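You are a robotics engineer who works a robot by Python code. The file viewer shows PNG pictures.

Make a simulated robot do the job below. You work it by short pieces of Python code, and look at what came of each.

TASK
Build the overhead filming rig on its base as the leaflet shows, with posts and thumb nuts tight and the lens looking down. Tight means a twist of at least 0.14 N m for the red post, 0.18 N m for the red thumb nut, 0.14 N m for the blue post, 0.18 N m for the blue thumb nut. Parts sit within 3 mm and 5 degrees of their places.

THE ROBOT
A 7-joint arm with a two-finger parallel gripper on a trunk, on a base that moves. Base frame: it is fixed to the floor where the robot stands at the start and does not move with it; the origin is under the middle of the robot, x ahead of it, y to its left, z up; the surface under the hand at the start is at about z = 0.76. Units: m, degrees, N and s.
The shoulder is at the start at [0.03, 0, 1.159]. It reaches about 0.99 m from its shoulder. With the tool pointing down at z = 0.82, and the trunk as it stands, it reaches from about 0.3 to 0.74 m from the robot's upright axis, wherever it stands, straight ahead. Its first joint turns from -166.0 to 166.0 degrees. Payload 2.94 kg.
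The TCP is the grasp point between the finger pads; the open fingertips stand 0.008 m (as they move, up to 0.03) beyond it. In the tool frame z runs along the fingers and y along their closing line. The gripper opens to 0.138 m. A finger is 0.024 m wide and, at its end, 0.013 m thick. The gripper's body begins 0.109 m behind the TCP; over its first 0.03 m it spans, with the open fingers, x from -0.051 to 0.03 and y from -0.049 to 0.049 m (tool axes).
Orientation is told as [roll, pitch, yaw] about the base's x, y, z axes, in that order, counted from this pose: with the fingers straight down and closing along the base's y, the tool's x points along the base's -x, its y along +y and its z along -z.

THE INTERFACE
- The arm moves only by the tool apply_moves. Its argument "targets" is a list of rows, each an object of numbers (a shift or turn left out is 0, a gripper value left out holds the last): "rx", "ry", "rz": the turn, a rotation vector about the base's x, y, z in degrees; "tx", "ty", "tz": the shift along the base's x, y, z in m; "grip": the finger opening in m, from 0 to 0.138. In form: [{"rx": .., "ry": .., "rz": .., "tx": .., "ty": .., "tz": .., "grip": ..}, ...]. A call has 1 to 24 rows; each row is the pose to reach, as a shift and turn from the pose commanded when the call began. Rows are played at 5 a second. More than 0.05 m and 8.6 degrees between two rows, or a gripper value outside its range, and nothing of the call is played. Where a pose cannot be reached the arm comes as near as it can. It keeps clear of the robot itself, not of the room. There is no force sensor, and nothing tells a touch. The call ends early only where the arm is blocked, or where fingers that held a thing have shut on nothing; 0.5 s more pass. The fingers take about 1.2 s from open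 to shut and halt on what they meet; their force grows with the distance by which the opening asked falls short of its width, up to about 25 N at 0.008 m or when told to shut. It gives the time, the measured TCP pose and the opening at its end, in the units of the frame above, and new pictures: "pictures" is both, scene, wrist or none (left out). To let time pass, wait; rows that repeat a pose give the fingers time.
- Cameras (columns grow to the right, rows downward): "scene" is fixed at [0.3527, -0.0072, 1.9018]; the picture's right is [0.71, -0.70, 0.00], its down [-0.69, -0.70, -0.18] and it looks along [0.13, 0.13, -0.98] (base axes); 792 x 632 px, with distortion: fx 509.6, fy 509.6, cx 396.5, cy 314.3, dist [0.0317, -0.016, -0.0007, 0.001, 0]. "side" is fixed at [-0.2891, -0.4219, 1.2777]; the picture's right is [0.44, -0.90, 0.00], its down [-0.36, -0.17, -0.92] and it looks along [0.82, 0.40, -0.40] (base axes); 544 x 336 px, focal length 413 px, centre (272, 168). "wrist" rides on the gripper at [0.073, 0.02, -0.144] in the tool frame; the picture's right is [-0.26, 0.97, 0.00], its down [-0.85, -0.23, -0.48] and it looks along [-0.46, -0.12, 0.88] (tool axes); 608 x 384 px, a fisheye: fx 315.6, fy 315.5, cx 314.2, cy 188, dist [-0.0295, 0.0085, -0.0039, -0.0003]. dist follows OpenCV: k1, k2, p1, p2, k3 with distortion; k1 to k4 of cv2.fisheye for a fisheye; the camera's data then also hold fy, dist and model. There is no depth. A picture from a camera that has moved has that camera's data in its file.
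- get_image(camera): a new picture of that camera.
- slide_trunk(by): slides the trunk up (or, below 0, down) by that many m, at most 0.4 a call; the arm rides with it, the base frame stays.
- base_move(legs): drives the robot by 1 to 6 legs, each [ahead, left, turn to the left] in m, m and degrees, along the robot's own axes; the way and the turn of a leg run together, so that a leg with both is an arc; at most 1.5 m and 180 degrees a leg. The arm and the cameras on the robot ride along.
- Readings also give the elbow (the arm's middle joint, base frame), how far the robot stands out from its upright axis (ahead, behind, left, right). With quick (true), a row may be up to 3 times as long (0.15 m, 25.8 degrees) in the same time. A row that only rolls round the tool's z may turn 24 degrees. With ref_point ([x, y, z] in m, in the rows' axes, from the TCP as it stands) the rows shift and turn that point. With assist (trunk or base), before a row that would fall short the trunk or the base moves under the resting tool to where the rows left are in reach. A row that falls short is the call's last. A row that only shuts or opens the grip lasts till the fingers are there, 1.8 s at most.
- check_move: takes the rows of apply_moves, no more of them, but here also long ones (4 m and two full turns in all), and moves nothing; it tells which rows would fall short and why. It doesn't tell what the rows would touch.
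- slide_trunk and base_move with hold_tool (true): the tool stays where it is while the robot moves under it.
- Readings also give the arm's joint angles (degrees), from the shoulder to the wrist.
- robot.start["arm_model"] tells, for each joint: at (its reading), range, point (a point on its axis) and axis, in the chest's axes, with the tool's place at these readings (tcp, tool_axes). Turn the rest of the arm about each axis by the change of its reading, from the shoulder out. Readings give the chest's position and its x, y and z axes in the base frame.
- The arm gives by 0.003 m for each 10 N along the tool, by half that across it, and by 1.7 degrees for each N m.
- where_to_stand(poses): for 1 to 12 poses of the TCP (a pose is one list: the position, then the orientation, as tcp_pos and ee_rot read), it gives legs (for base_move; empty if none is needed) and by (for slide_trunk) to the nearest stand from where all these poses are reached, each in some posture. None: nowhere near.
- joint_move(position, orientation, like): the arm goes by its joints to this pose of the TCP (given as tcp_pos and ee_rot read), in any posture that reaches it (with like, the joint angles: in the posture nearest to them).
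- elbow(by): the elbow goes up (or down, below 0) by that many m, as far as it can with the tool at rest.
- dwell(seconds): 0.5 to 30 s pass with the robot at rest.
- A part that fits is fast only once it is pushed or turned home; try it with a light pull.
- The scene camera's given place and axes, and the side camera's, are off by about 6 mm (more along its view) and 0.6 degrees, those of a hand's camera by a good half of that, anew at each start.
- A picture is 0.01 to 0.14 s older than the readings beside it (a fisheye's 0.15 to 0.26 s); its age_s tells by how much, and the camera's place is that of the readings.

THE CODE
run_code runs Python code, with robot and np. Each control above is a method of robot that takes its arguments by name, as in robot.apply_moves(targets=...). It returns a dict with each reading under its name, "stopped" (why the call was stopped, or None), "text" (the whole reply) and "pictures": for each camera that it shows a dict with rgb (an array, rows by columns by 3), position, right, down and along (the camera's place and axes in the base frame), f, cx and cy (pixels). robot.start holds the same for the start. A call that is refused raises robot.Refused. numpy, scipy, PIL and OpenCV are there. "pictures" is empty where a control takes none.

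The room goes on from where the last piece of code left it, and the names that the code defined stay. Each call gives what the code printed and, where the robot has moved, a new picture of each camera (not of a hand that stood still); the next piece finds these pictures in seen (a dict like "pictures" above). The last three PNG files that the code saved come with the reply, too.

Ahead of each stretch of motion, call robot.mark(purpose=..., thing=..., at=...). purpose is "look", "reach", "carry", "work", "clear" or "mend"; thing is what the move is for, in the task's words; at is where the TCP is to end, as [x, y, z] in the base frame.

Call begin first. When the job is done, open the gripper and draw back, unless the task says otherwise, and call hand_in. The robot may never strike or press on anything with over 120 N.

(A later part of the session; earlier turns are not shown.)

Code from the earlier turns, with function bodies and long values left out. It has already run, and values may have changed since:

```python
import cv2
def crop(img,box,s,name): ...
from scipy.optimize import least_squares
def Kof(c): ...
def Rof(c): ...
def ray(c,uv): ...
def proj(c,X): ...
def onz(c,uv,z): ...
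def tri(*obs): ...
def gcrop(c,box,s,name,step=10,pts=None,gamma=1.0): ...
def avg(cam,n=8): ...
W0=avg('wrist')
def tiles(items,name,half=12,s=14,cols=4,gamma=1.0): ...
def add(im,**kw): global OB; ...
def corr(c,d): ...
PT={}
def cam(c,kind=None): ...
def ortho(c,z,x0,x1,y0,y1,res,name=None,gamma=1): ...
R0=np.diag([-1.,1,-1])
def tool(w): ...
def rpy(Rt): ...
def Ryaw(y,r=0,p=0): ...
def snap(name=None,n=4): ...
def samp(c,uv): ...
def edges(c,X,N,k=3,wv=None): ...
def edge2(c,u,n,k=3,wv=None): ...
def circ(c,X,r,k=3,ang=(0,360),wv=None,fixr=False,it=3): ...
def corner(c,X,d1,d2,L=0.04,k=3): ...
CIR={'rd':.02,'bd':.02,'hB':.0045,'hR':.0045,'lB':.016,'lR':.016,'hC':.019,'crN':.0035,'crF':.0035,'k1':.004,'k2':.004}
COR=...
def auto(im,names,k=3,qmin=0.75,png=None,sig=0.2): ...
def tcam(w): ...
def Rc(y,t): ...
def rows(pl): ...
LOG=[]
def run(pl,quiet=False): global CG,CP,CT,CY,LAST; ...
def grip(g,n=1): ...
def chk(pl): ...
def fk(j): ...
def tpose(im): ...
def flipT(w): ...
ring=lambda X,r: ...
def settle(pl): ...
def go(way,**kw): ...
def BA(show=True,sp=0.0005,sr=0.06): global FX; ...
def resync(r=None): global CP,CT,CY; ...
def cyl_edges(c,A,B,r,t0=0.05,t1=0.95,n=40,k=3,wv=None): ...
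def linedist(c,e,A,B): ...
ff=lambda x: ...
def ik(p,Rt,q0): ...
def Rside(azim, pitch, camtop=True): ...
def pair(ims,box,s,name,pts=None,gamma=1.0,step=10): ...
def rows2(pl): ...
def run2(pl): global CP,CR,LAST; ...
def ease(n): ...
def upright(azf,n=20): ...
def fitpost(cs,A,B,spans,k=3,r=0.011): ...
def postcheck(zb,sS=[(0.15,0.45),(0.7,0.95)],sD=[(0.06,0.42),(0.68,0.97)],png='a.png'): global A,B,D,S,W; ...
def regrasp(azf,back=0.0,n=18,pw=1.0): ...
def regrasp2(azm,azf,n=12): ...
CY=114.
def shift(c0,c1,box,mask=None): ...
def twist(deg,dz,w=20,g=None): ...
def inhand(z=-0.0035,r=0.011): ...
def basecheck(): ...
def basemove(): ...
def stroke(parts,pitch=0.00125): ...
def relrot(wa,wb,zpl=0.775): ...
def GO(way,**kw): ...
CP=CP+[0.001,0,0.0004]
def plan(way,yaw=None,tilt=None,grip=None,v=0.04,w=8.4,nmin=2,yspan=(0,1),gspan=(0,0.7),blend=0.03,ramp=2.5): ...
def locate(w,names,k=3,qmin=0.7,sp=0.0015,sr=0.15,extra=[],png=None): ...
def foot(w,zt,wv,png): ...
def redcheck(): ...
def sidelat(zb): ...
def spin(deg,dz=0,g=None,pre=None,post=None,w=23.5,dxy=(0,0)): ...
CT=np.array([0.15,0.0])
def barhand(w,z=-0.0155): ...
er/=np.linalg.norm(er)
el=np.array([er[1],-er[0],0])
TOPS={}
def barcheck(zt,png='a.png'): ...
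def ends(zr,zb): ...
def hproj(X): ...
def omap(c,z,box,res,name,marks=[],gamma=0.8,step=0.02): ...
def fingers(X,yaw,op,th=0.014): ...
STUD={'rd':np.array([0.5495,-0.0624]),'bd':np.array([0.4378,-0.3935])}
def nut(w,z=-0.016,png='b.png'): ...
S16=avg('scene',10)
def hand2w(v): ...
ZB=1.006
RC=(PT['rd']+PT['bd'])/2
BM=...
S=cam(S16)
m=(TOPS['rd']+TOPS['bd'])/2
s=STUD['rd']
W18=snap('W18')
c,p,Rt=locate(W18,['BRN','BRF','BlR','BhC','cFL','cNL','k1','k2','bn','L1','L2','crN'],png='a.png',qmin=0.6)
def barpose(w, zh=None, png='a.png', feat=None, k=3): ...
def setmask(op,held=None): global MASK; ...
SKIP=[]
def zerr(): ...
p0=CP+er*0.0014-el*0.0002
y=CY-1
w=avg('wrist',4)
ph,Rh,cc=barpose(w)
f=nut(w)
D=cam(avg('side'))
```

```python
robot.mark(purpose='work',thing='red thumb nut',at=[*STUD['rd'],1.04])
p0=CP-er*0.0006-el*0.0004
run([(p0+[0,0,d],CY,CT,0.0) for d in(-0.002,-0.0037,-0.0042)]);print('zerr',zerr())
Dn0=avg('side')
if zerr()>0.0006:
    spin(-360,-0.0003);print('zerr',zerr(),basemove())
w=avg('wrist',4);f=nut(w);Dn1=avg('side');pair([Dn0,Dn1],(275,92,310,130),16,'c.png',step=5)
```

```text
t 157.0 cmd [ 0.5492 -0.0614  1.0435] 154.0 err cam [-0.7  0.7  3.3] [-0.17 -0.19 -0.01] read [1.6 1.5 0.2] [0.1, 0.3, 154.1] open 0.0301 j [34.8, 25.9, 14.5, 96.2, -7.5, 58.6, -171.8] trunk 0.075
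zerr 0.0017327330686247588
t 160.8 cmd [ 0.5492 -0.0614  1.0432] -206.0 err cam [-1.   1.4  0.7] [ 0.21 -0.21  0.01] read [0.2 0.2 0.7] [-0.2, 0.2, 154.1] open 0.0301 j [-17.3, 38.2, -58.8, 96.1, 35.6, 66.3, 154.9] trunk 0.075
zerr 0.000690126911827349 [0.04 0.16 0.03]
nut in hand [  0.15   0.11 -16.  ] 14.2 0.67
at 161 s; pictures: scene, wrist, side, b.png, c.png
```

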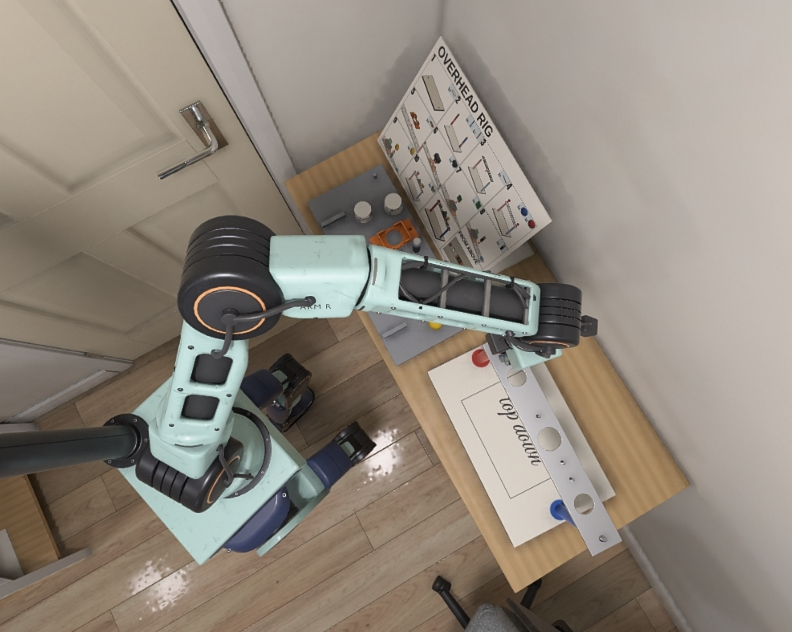

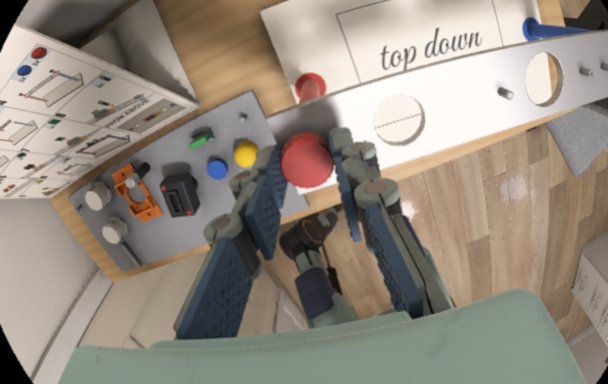

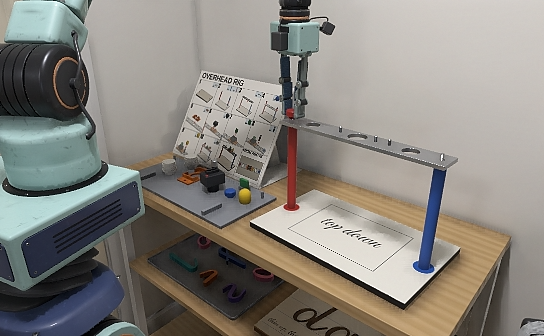

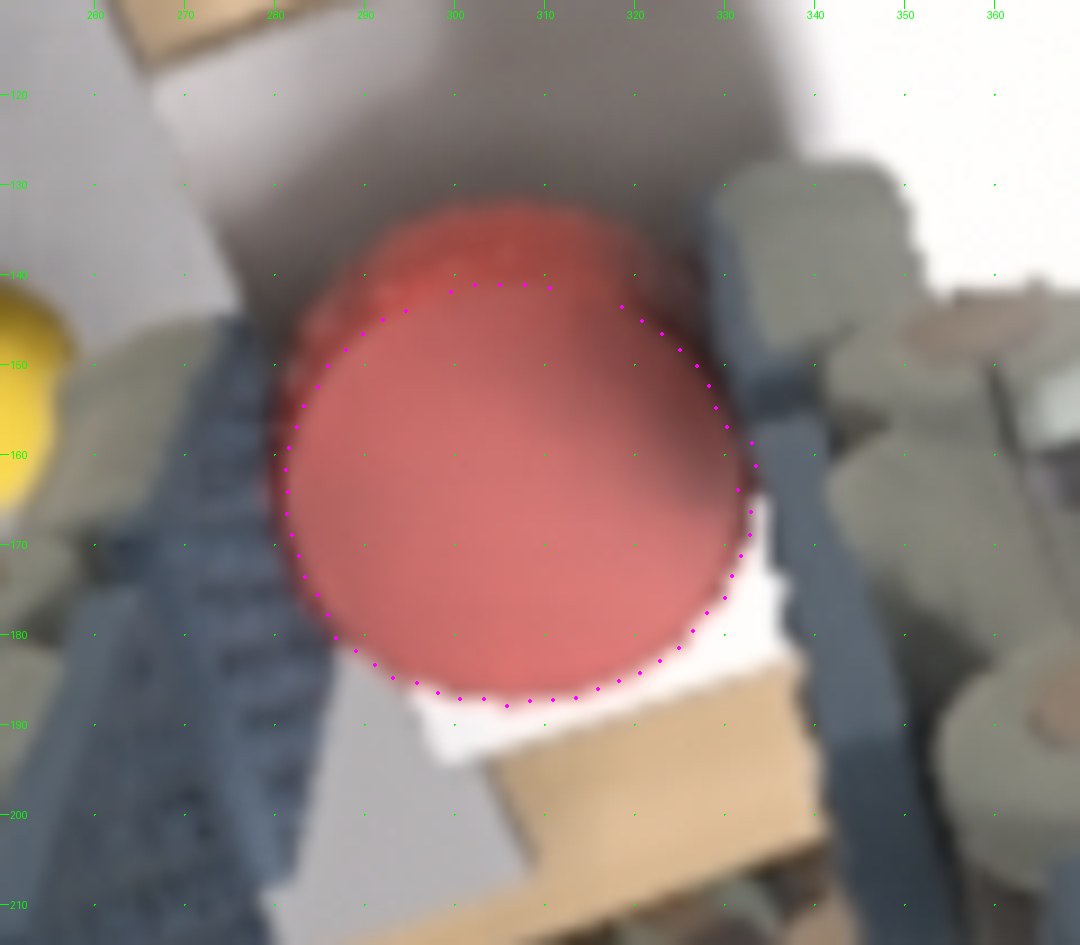

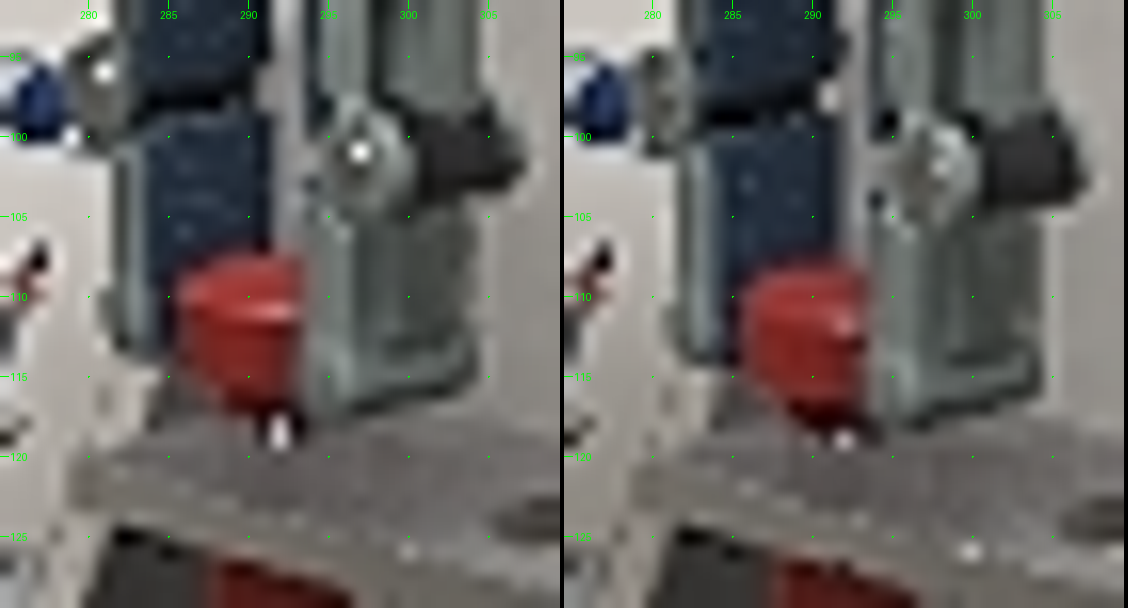

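```python
def windup(op):
    r=robot.dwell(seconds=0.5);wa=avg('wrist',6);e0=rpy(tool(wa)[1])[2];j0=r['joint angles'][6]
    r=grip(op);wb=avg('wrist',6);rr=relrot(wa,wb)
    print('spring-back: picture',rr,'reading %.2f'%(rpy(tool(wb)[1])[2]-e0),'j7 %.1f'%(r['joint angles'][6]-j0),'=> %.2f N m'%(-rr[1][2]/1.7));return -rr[1][2]/1.7
for i in range(3):
    spin(152-CY,0,pre=0.044,post=0.0)
    spin(-376,-0.00125);print('zerr %.4f'%zerr(),basemove())
Dn2=avg('side');pair([Dn0,Dn1,Dn2],(278,98,308,128),16,'c.png',step=5)
```

```text
t 165.7 cmd [ 0.5492 -0.0614  1.0432] 152.0 err cam [ 0.2 -0.   0.6] [-0.1  -0.06  0.16] read [0.2 0.4 0.2] [0.2, 0.2, 152.1] open 0.0301 j [36.2, 26.2, 16.5, 96.2, -8.6, 58.7, -169.1] trunk 0.075
t 169.7 cmd [ 0.5492 -0.0614  1.042 ] -224.0 err cam [0.3 0.8 1.3] [ 0.08 -0.3   0.09] read [-0.6  1.6 -0.1] [0.0, 0.2, 136.3] open 0.0301 j [-20.0, 41.2, -63.9, 96.4, 39.8, 68.0, 169.7] trunk 0.075
zerr 0.0006 [0.05 0.12 0.07]
t 174.8 cmd [ 0.5492 -0.0614  1.042 ] 152.0 err cam [-1.   0.1  0.5] [-0.12 -0.16  0.09] read [-0.7  1.6  0. ] [0.1, 0.2, 152.0] open 0.0292 j [36.3, 26.1, 16.4, 96.4, -8.4, 58.5, -169.2] trunk 0.075
t 178.8 cmd [ 0.5492 -0.0614  1.0407] -224.0 err cam [-1.1  0.9  1.3] [-0.21 -0.25 -0.15] read [ 1.   0.4 -0.1] [0.0, 0.3, 135.9] open 0.0288 j [-20.1, 41.3, -63.8, 96.6, 39.8, 67.7, 170.1] trunk 0.075
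zerr 0.0006 [0.05 0.09 0.03]
t 183.9 cmd [ 0.5492 -0.0614  1.0407] 152.0 err cam [-0.9  1.4  1.7] [-0.13  0.05 -0.1 ] read [ 0.6  0.6 -0. ] [0.1, 0.1, 152.0] open 0.0299 j [36.2, 26.3, 16.4, 96.4, -8.7, 58.4, -168.8] trunk 0.075
t 187.9 cmd [ 0.5492 -0.0614  1.0395] -224.0 err cam [-0.9  0.4  0.7] [ 0.14 -0.29  0.58] read [ 0.6 -0.3  0. ] [-0.2, 0.1, 136.5] open 0.0295 j [-19.6, 41.0, -63.1, 96.5, 39.5, 67.6, 169.6] trunk 0.075
zerr 0.0004 [0.02 0.15 0.74]
at 188 s; pictures: scene, wrist, side, c.png
```

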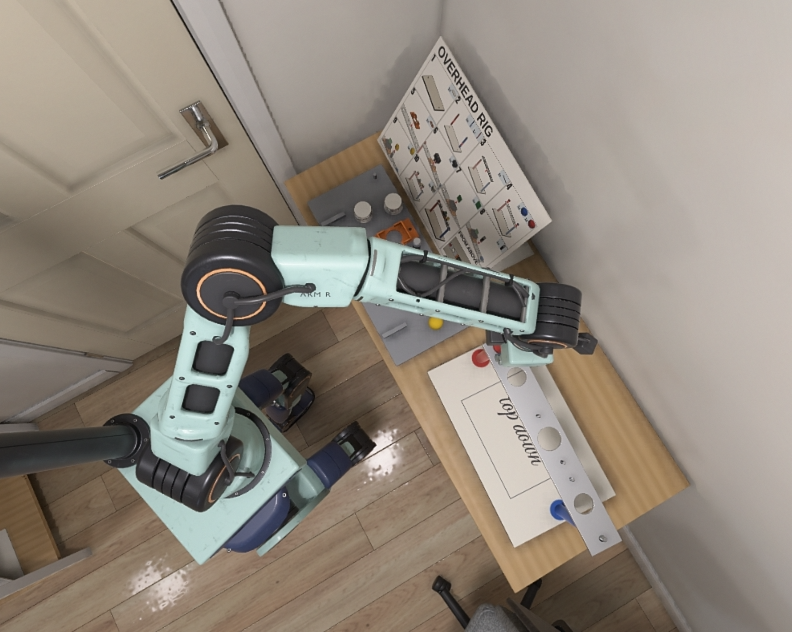

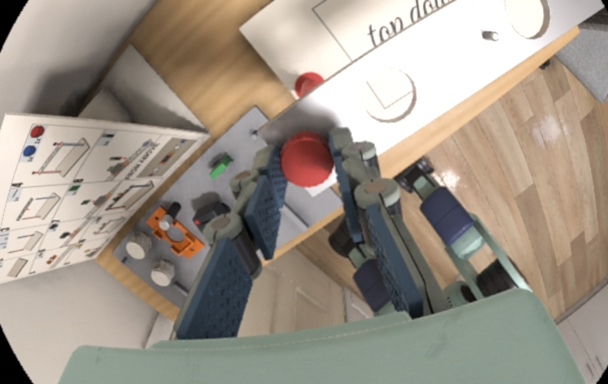

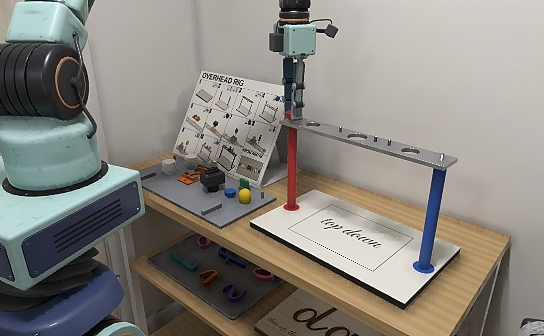

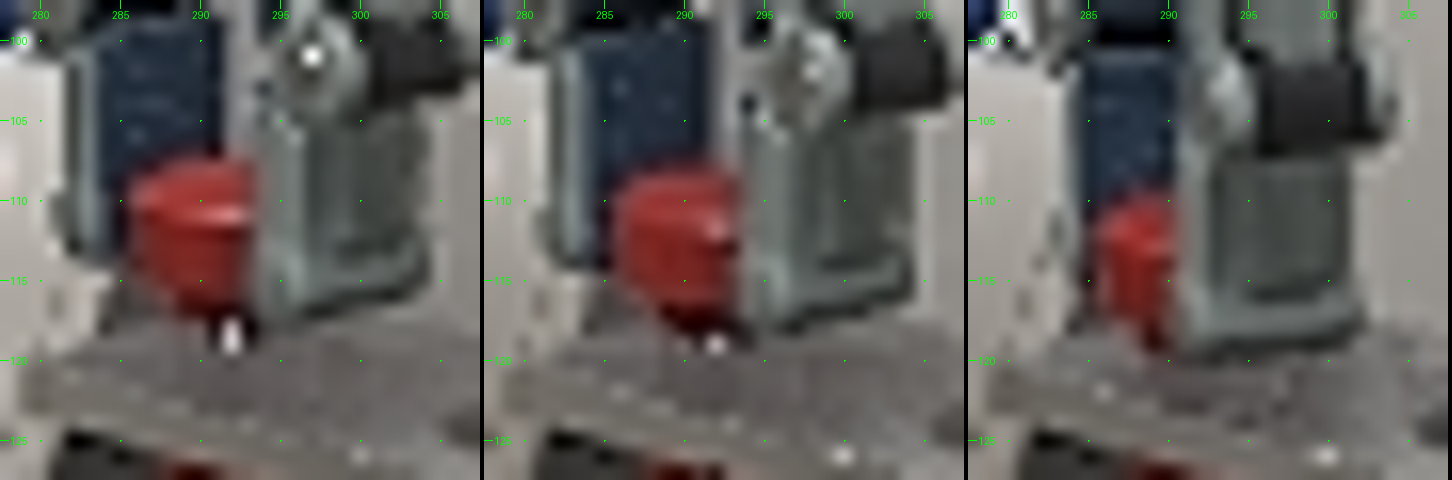

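```python
windup(0.043);print(basemove())
```

```text
t 189.0 cmd [ 0.5492 -0.0614  1.0395] -224.0 err cam [ 0.9 -0.4  0.4] [ 0.13 -0.15 -0.15] read [ 0.7 -0.5 -1. ] [-0.1, 0.1, 136.0] open 0.0429 j [-19.6, 41.1, -63.2, 96.6, 39.6, 67.5, 170.1] trunk 0.075
spring-back: picture (array([-1.38, -1.25,  0.53]), array([-0.093,  0.038, -0.535]), 185) reading -0.61 j7 0.4 => 0.31 N m
[0.01 0.17 0.01]
at 189 s; pictures: scene, wrist, side
```

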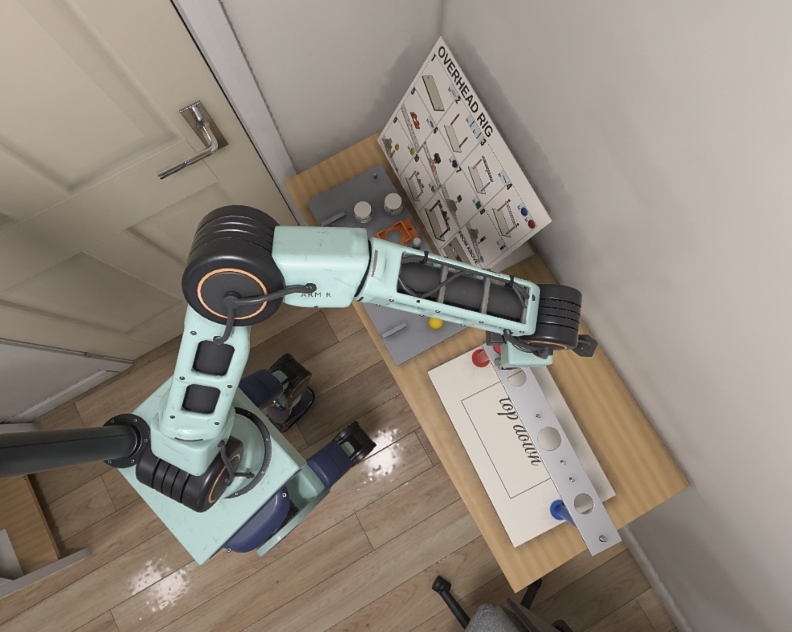

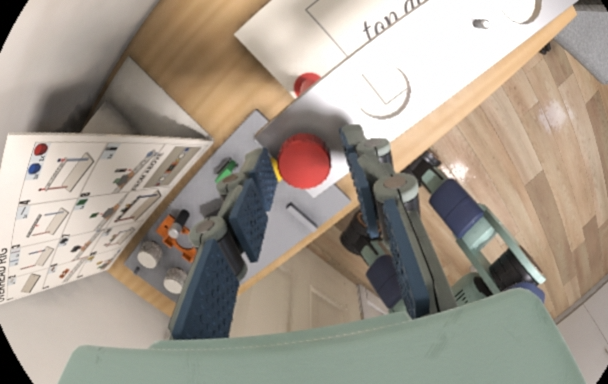

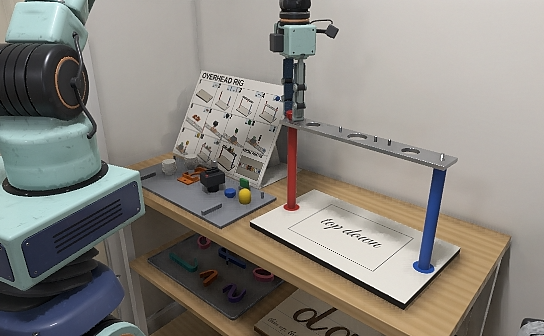

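```python
bn=PT['bn'];robot.mark(purpose='reach',thing='blue thumb nut',at=[bn[0],bn[1],0.804])
GO([[CP[0],CP[1],1.085],[bn[0],0.07,1.075],[bn[0],bn[1],0.97],[bn[0],bn[1],0.804]],yaw=-80,v=0.045,yspan=(0.0,0.82),ramp=3)
W19=snap('W19');f=nut(W19)
c,p,Rt=locate(W19,['k1','k2','crN','mic','cFL','cNL'],extra=[('bn',f['uv'])],qmin=0.6);print(R0@Rt.T@(bn-p))
```

```text
24 rows
t 194.0 cmd [0.5457 0.1154 0.804 ] -80.0 err cam [ 0.3 -0.4  1.1] [-0.06 -0.12  0.05] read [ 0.1 -0.2  0.6] [0.1, 0.0, -79.9] open 0.0429 j [-11.1, 48.0, -17.3, 110.0, 29.9, 26.3, 51.9] trunk 0.075
tool [0.5461 0.115  0.8051] [  0.11  -0.08 -79.95]
nut in hand [ -0.43   0.71 -16.  ] 14.33 0.52
locate ['bn', 'k1', 'k2'] rms 0.14 tool [0.5451 0.1147 0.8046] err [-0.7 -0.7  0.6] [ 0.09 -0.13  0.01]
[-0.0005  0.0007 -0.0161]
at 194 s; pictures: scene, wrist, side, b.png
```

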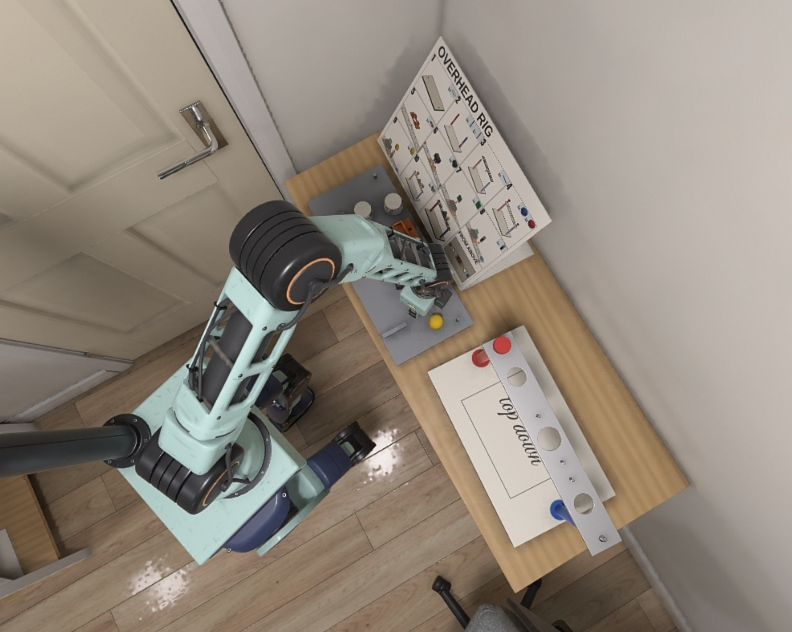

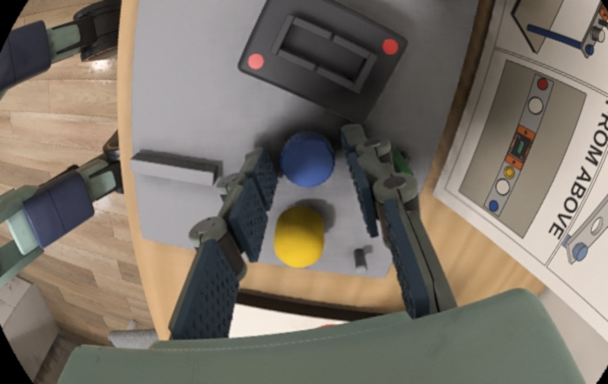

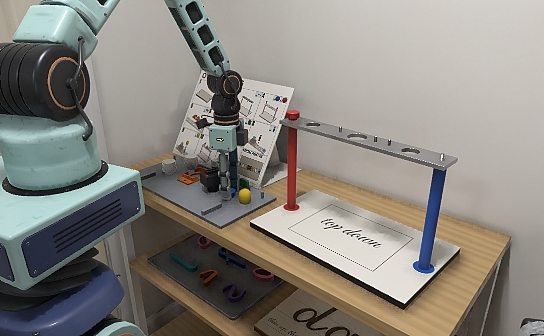

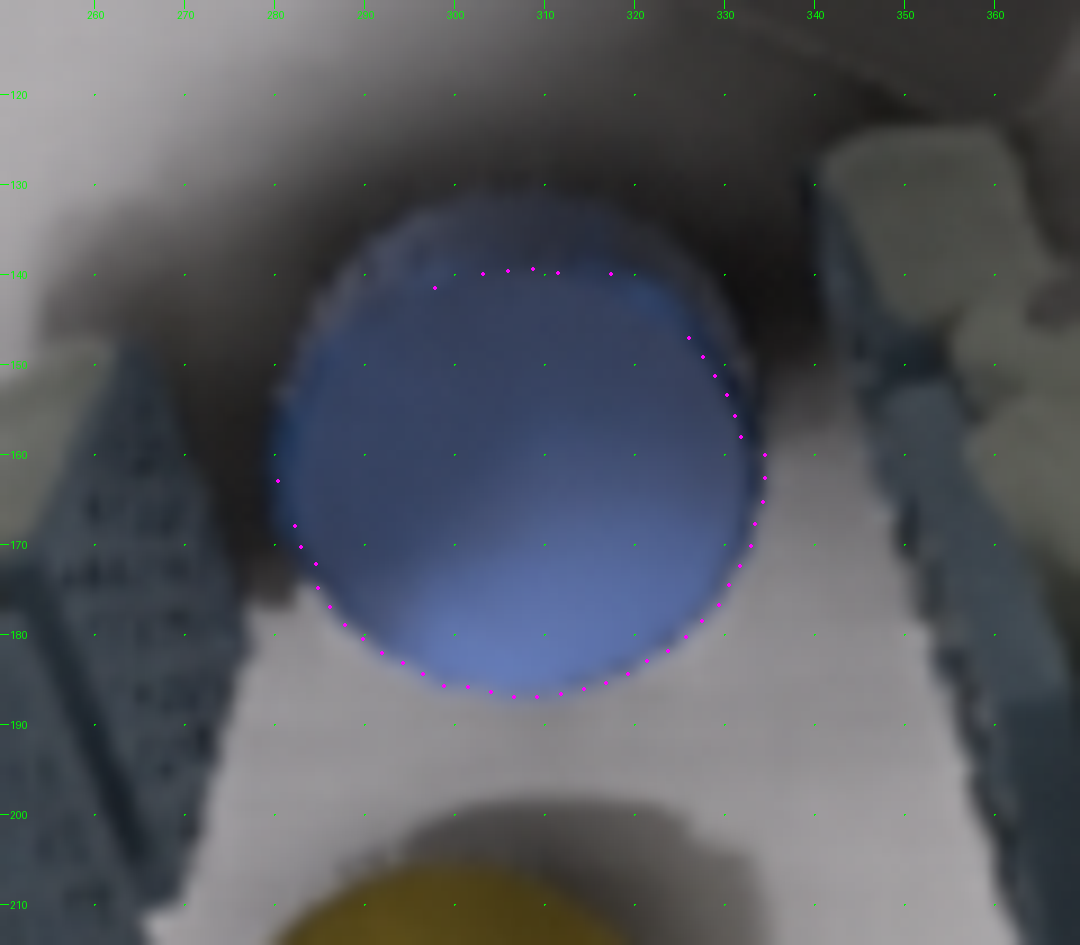

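```python
S19=avg('scene',10);D19=avg('side',10)
def barscene(Sx,keys=BM):
    S=cam(Sx);m=(TOPS['rd']+TOPS['bd'])/2
    for k in keys:
        f=circ(S,PT[k],CIR[k],2) if k in CIR else corner(S,PT[k],PT[COR[k][0]]-PT[k],PT[COR[k][1]]-PT[k],k=2)
        print(k,round((f['X']-m)@er*1000,2),round((f['X']-m)@el*1000,2),round(f['q'],2),end=' | ')
    print()
barscene(S19)
t=CP+hand2w([-0.0002,0.0005,0])
run([(t,CY,CT,0.038),(t,CY,CT,0.0)])
W20=snap('W20',8);f=nut(W20)
robot.mark(purpose='carry',thing='blue thumb nut',at=[*STUD['bd'],1.044])
run(plan([CP[0]-0.003,CP[1],0.95],yaw=-45,grip=0.0,v=0.035,yspan=(0.35,1),ramp=3));f=nut(avg('wrist',2))
s=STUD['bd']
GO([[CP[0]-0.01,0.08,1.095],[s[0],s[1],1.095],[s[0],s[1],1.058]],yaw=118,grip=0.0,v=0.04,ramp=4)
W21=snap('W21');f=nut(W21)
ph,Rh,cc=barpose(W21)
print('nut in bar',(ph+Rh@[-0.0002,0.0002,-0.034])*1000)
D=cam(avg('side'));gcrop(D,(425,125,462,168),16,'c.png',step=5,pts=proj(D,ring([*PT['bd'][:2],CP[2]-0.034],0.009)))
```

```text
BRN 191.04 -28.58 0.9 | BRF 191.03 27.89 0.94 | BBN -192.4 -28.54 1.0 | BBF -192.5 27.14 1.0 | BlR 115.13 -0.42 0.95 | BlB -116.45 -0.56 0.92 | BhC -0.63 -0.97 0.98 | 
t 195.0 cmd [0.5462 0.1157 0.804 ] -80.0 err cam [-0.2 -0.7  1.1] [-0.06 -0.14  0.04] read [-0.4 -0.5  0.6] [0.1, 0.0, -79.9] open 0.0297 j [-11.0, 48.0, -17.3, 110.0, 29.9, 26.2, 51.9] trunk 0.075
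tool [0.546  0.115  0.8051] [  0.13  -0.08 -79.96]
nut in hand [  0.01   0.36 -16.  ] 14.25 0.55
t 197.3 cmd [0.5432 0.1157 0.95  ] -45.0 err cam [-0.6 -2.2  1.2] [-0.2   0.24  0.1 ] read [ 0.  -0.8 -0.3] [-0.2, 0.1, -44.9] open 0.0297 j [-11.9, 28.8, -18.4, 111.0, 13.0, 42.3, 30.8] trunk 0.075
nut in hand [ -0.95   0.19 -16.  ] 14.9 0.52
22 rows
t 202.0 cmd [ 0.4378 -0.3935  1.058 ] 118.0 err cam [-1.   0.1  1. ] [-0.06  0.13 -0.09] read [ 0.3 -0.4 -0.9] [-0.1, 0.0, 117.9] open 0.0297 j [60.0, 47.7, 6.6, 55.7, -5.1, 76.8, -172.4] trunk 0.075
tool [ 0.4368 -0.3934  1.059 ] [  0.15  -0.01 117.91]
nut in hand [ -0.03   0.14 -16.  ] 14.21 0.73
bar edges [('x', -0.028, 16, 0.1), ('y', -0.1922, 12, -0.02), ('x', 0.028, 9, -0.07)]
TCP in bar frame (lat,along,z) mm [   0.75 -175.12   54.87] reading [  -0.09 -175.15   52.97] tilt [-0.11 -0.08] yaw 136.66
nut in bar [   0.6926 -175.4512   20.8679]
at 202 s; pictures: scene, wrist, side, b.png, a.png, c.png
```

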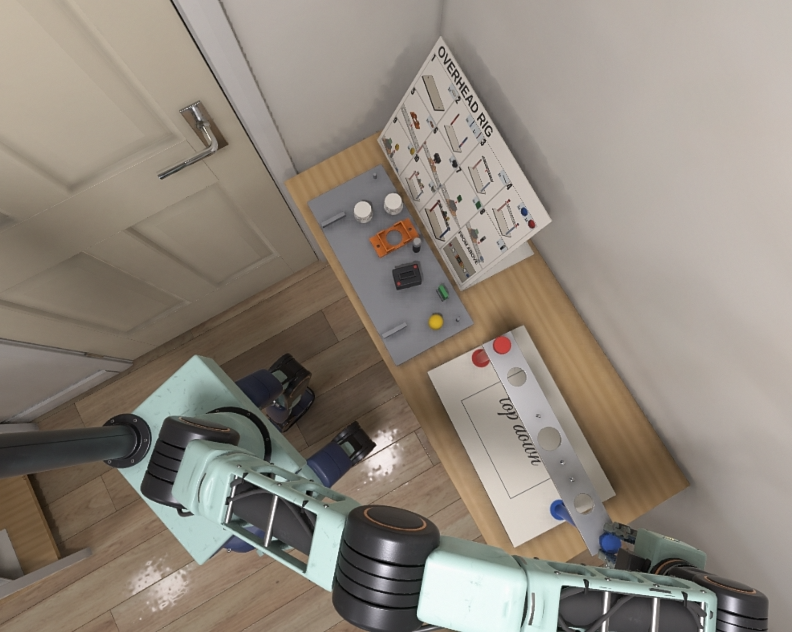

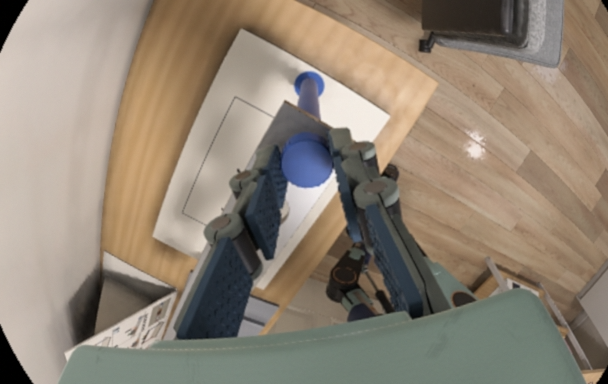

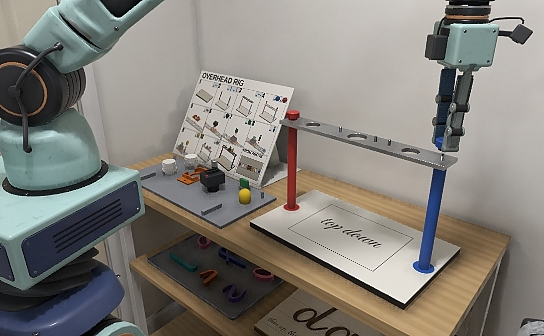

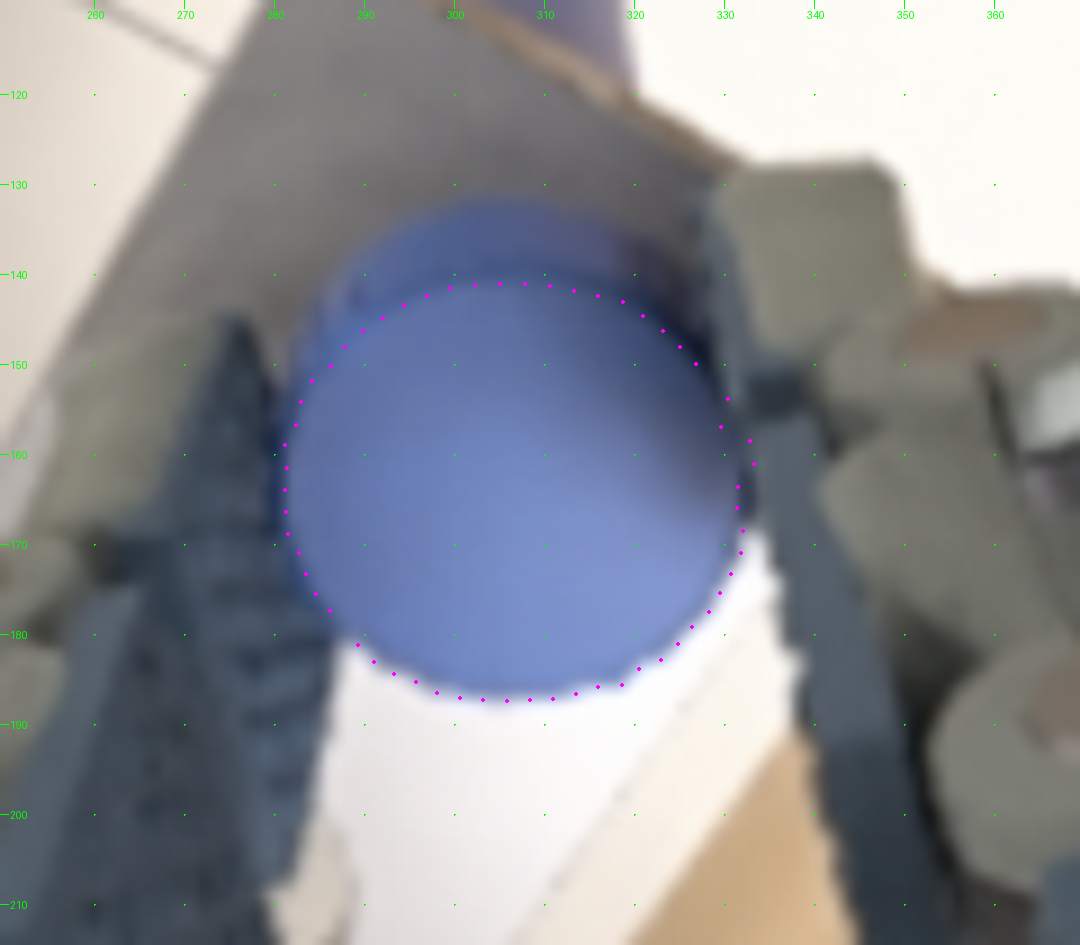

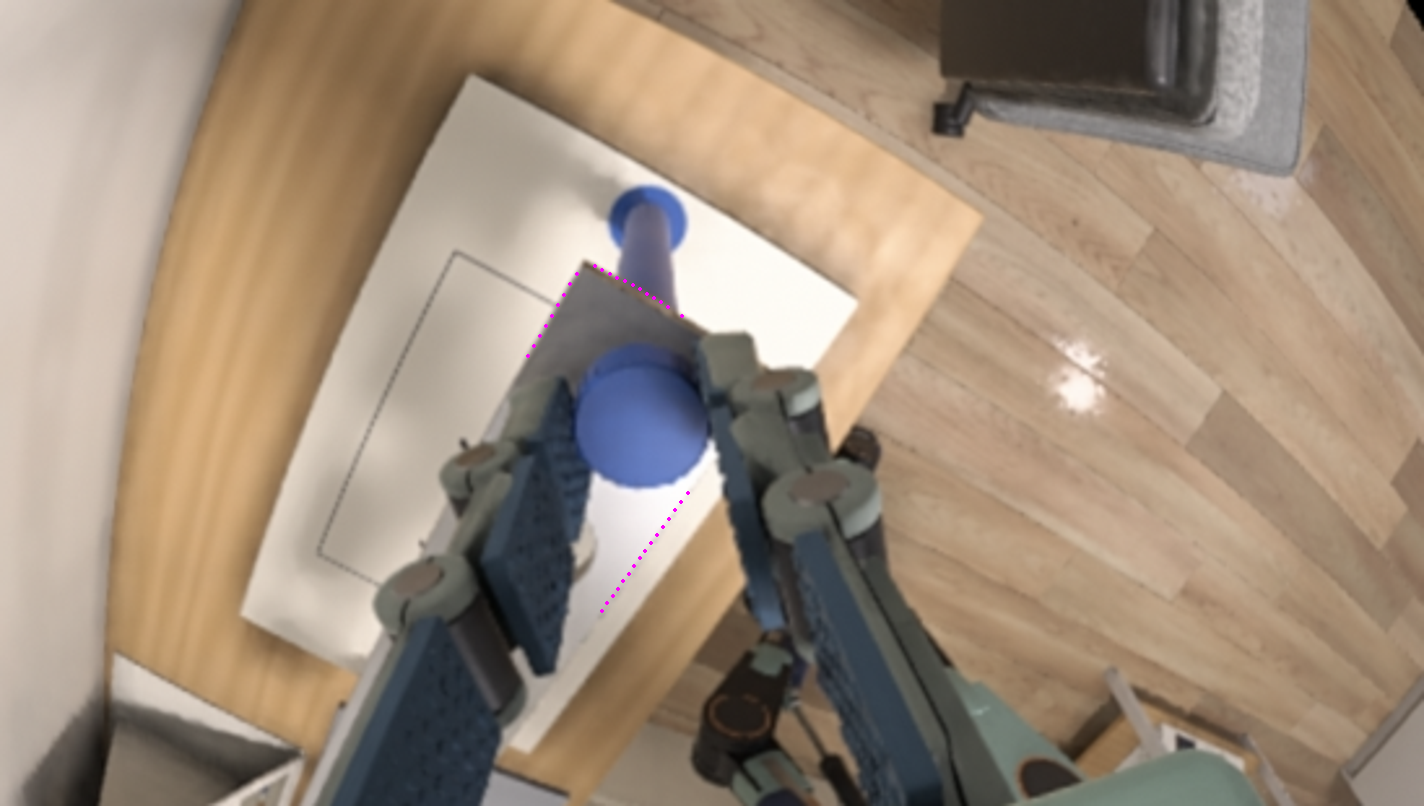

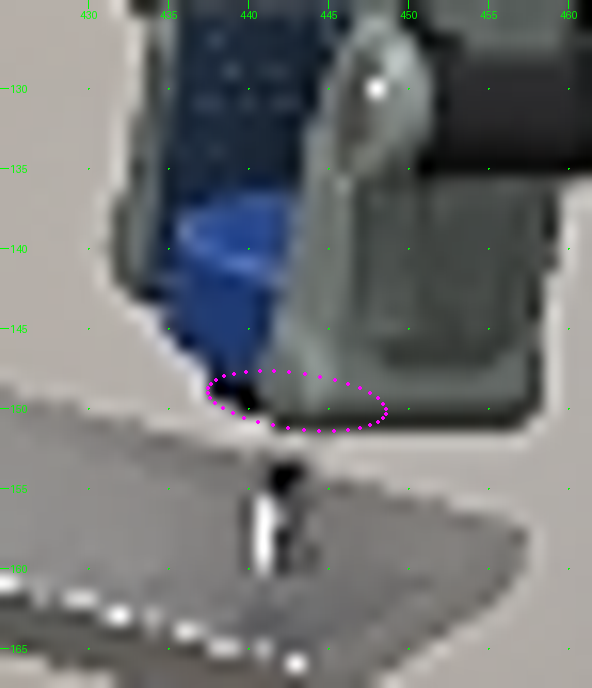

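```python
c,p,Rt=locate(W21,['cFL','cFR','cNR','cNL','bd'],qmin=0.55)
d=(p+Rt@R0@np.array([-0.0004,0.0002,-0.034])-PT['bd']);print('wrist: nut-stud along %.1f lat %.1f'%(d@er*1000,d@el*1000))
S=cam(avg('scene'));X=np.array([*TOPS['bd'][:2],CP[2]+0.0003-0.016]);f=circ(S,X,0.0148,k=2,wv=(.7,0,-.7));d=f['X']-X;print('scene: along %.1f lat %.1f'%(d@er*1000,d@el*1000),f['q'],f['r'])
tiles([(S,f['uv'],proj(S,ring(X,0.015)))],'a.png',half=20,s=18)
```

```text
locate ['cFL', 'cFR', 'cNR', 'bd'] rms 0.07 tool [ 0.437  -0.3935  1.0583] err [-0.8  0.   0.3] [-0.05  0.12 -0.21]
wrist: nut-stud along -1.8 lat -0.3
scene: along -0.2 lat -0.6 0.5666666666666667 0.014558428920677127
at 202 s; pictures: a.png
```

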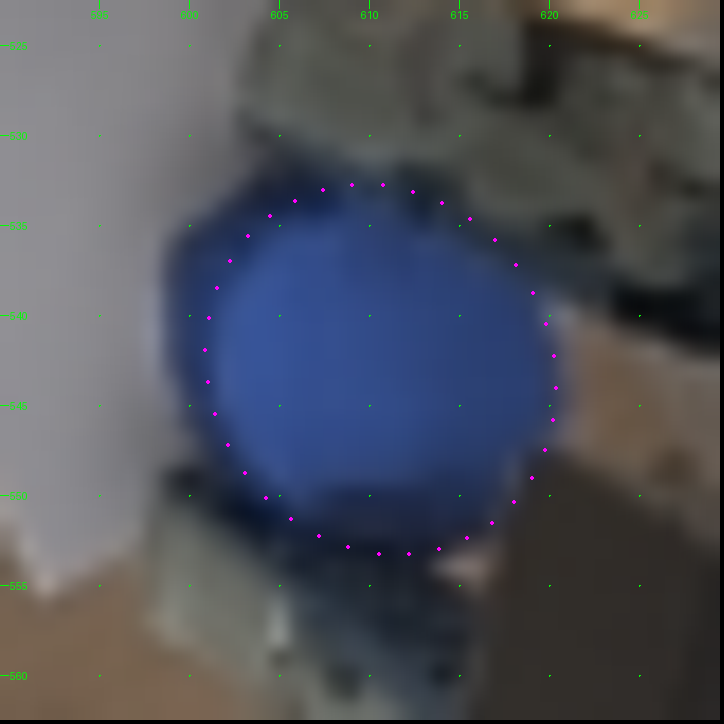

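```python
p0=CP+er*0.0007+el*0.0003
run([(p0+[0,0,d],CY,CT,0.0) for d in(-0.001,-0.003,-0.006,-0.0085,-0.010,-0.0103)]);print('zerr',zerr())
f=nut(avg('wrist',3))
if zerr()<0.0015 and abs(f['X'][0])<0.0012:
    robot.mark(purpose='work',thing='blue thumb nut',at=[*STUD['bd'],1.04])
    p0=CP.copy();run([(p0+[0,0,d],CY,CT,0.0) for d in(-0.002,-0.0037,-0.0042)]);print('zerr',zerr())
Dn0=avg('side');f=nut(avg('wrist',3));gcrop(Dn0,(425,125,462,168),16,'c.png',step=5)
```

```text
t 203.4 cmd [ 0.4383 -0.3929  1.0477] 118.0 err cam [-1.6 -0.9  0.4] [ 0.07  0.1  -0.08] read [-0.3 -1.1 -0.1] [-0.1, -0.1, 117.8] open 0.0297 j [60.0, 48.1, 6.5, 56.8, -5.1, 75.5, -172.3] trunk 0.075
zerr 0.00016189336791572195
nut in hand [ -0.03   0.13 -16.  ] 14.21 0.75
t 204.2 cmd [ 0.4383 -0.3929  1.0435] 118.0 err cam [-0.9  0.7  2. ] [ 0.15  0.02 -0.1 ] read [0.6 0.6 1. ] [-0.1, -0.1, 117.8] open 0.0297 j [60.0, 48.2, 6.5, 57.0, -5.1, 75.2, -172.2] trunk 0.075
zerr 0.0014996025415026093
nut in hand [ -0.05   0.15 -16.  ] 14.19 0.77
at 204 s; pictures: scene, wrist, side, b.png, c.png
```

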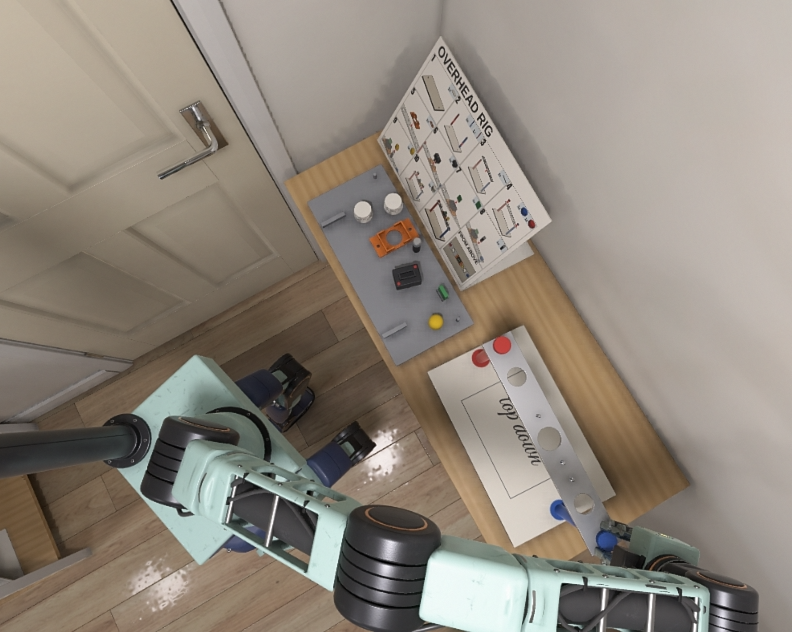

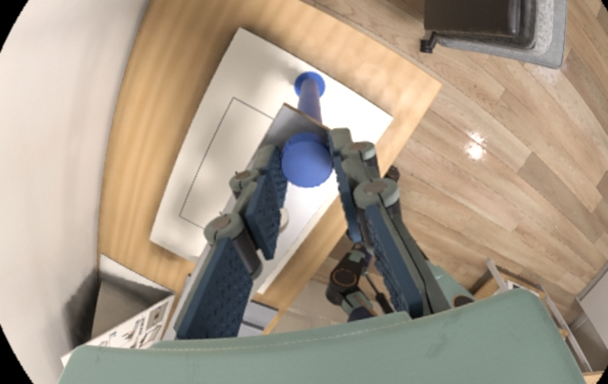

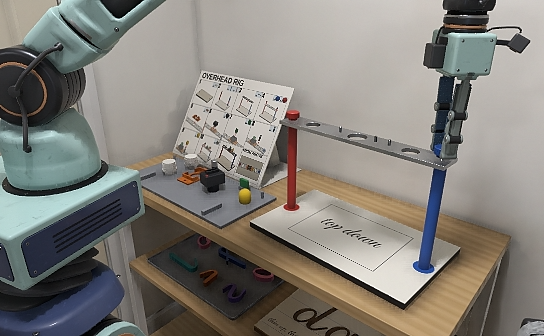

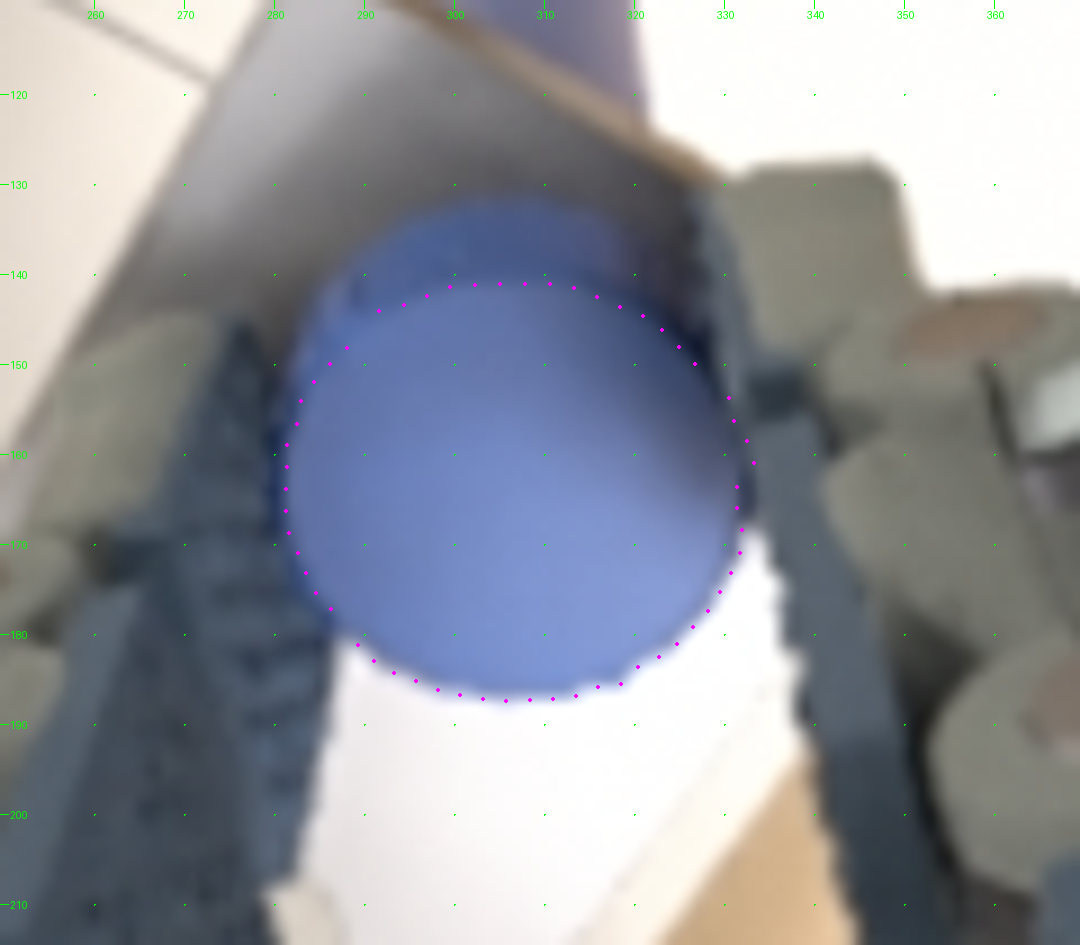

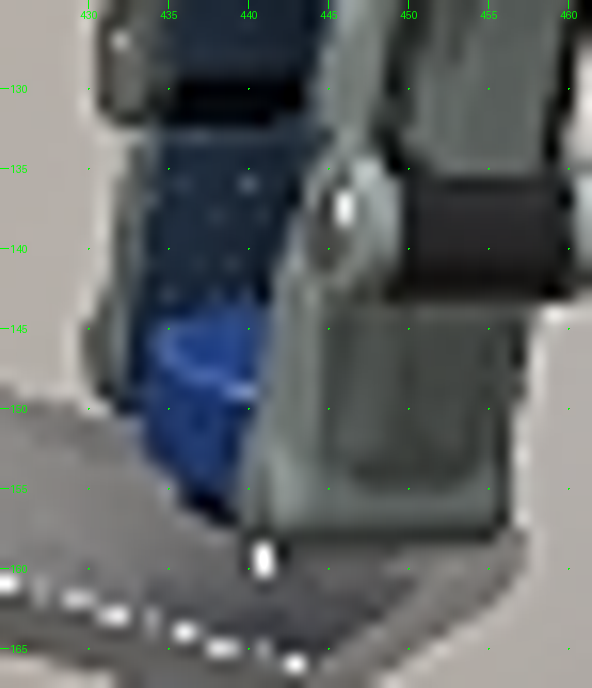

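```python
spin(-247-CY,-0.0003,dxy=(0,0.0003));print('zerr %.4f'%zerr(),basemove(),LAST['text'].split('\n')[6])
assert zerr()<0.0015
for i in range(3):
    spin(123-CY,0,pre=0.044,post=0.0)
    spin(-251-CY,-0.00125);print('zerr %.4f'%zerr(),basemove())
Dn2=avg('side');pair([Dn0,Dn2],(425,130,462,168),16,'c.png',step=5)
```

```text
t 208.0 cmd [ 0.4383 -0.3926  1.0432] -247.0 err cam [-0.5  1.3  0.5] [-0.23 -0.22 -0.12] read [ 0.3 -0.4 -0.2] [0.1, 0.3, 112.7] open 0.0291 j [32.0, 59.0, -58.6, 58.1, 47.5, 83.6, 168.4] trunk 0.075
zerr 0.0001 [0.01 0.05 0.52] joints allow a turn about the tool's z of: [10.0, -360.0]
t 213.1 cmd [ 0.4383 -0.3926  1.0432] 123.0 err cam [-0.  -0.2  0.2] [ 0.14 -0.21  0.13] read [ 0.2 -0.5  0.2] [-0.2, -0.1, 123.3] open 0.0301 j [65.5, 49.0, 17.8, 57.2, -13.6, 75.6, -173.4] trunk 0.075
t 217.2 cmd [ 0.4383 -0.3926  1.042 ] -251.0 err cam [-1.2 -1.   2.4] [-0.05 -0.16 -0.09] read [ 1.  -0.2 -0.8] [-0.2, 0.2, 109.0] open 0.0301 j [32.8, 58.5, -56.6, 57.6, 45.8, 83.2, 173.0] trunk 0.075
zerr 0.0008 [0.02 0.04 0.12]
t 222.3 cmd [ 0.4383 -0.3926  1.042 ] 123.0 err cam [-0.6  0.5  2.2] [-0.01 -0.35  0.23] read [ 1.   0.1 -0.7] [-0.2, 0.2, 123.3] open 0.0292 j [65.7, 48.7, 18.0, 57.9, -13.7, 75.0, -173.3] trunk 0.075
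t 226.3 cmd [ 0.4383 -0.3926  1.0407] -251.0 err cam [0.1 0.7 2.3] [ 0.13 -0.18 -0.13] read [ 0.8 -0.6  0.3] [-0.2, 0.1, 109.1] open 0.0292 j [32.8, 58.7, -56.7, 57.7, 46.1, 83.3, 172.8] trunk 0.075
zerr 0.0013 [0.04 0.07 1.71]
t 231.5 cmd [ 0.4383 -0.3926  1.0407] 123.0 err cam [-0.4 -0.7  0.5] [-0.05  0.07 -0.02] read [ 1.2 -0.8  0.2] [0.1, 0.1, 123.1] open 0.0302 j [65.9, 49.1, 18.8, 57.6, -14.7, 75.2, -172.6] trunk 0.075
t 235.6 cmd [ 0.4383 -0.3926  1.0395] -251.0 err cam [-1.2  0.   1.4] [ 0.17 -0.1   0.46] read [-1.6 -0.5 -0.2] [-0.2, -0.2, 109.7] open 0.0302 j [32.5, 59.3, -58.0, 57.6, 47.3, 83.8, 171.9] trunk 0.075
zerr 0.0006 [0.04 0.05 0.  ]
at 236 s; pictures: scene, wrist, side, c.png
```

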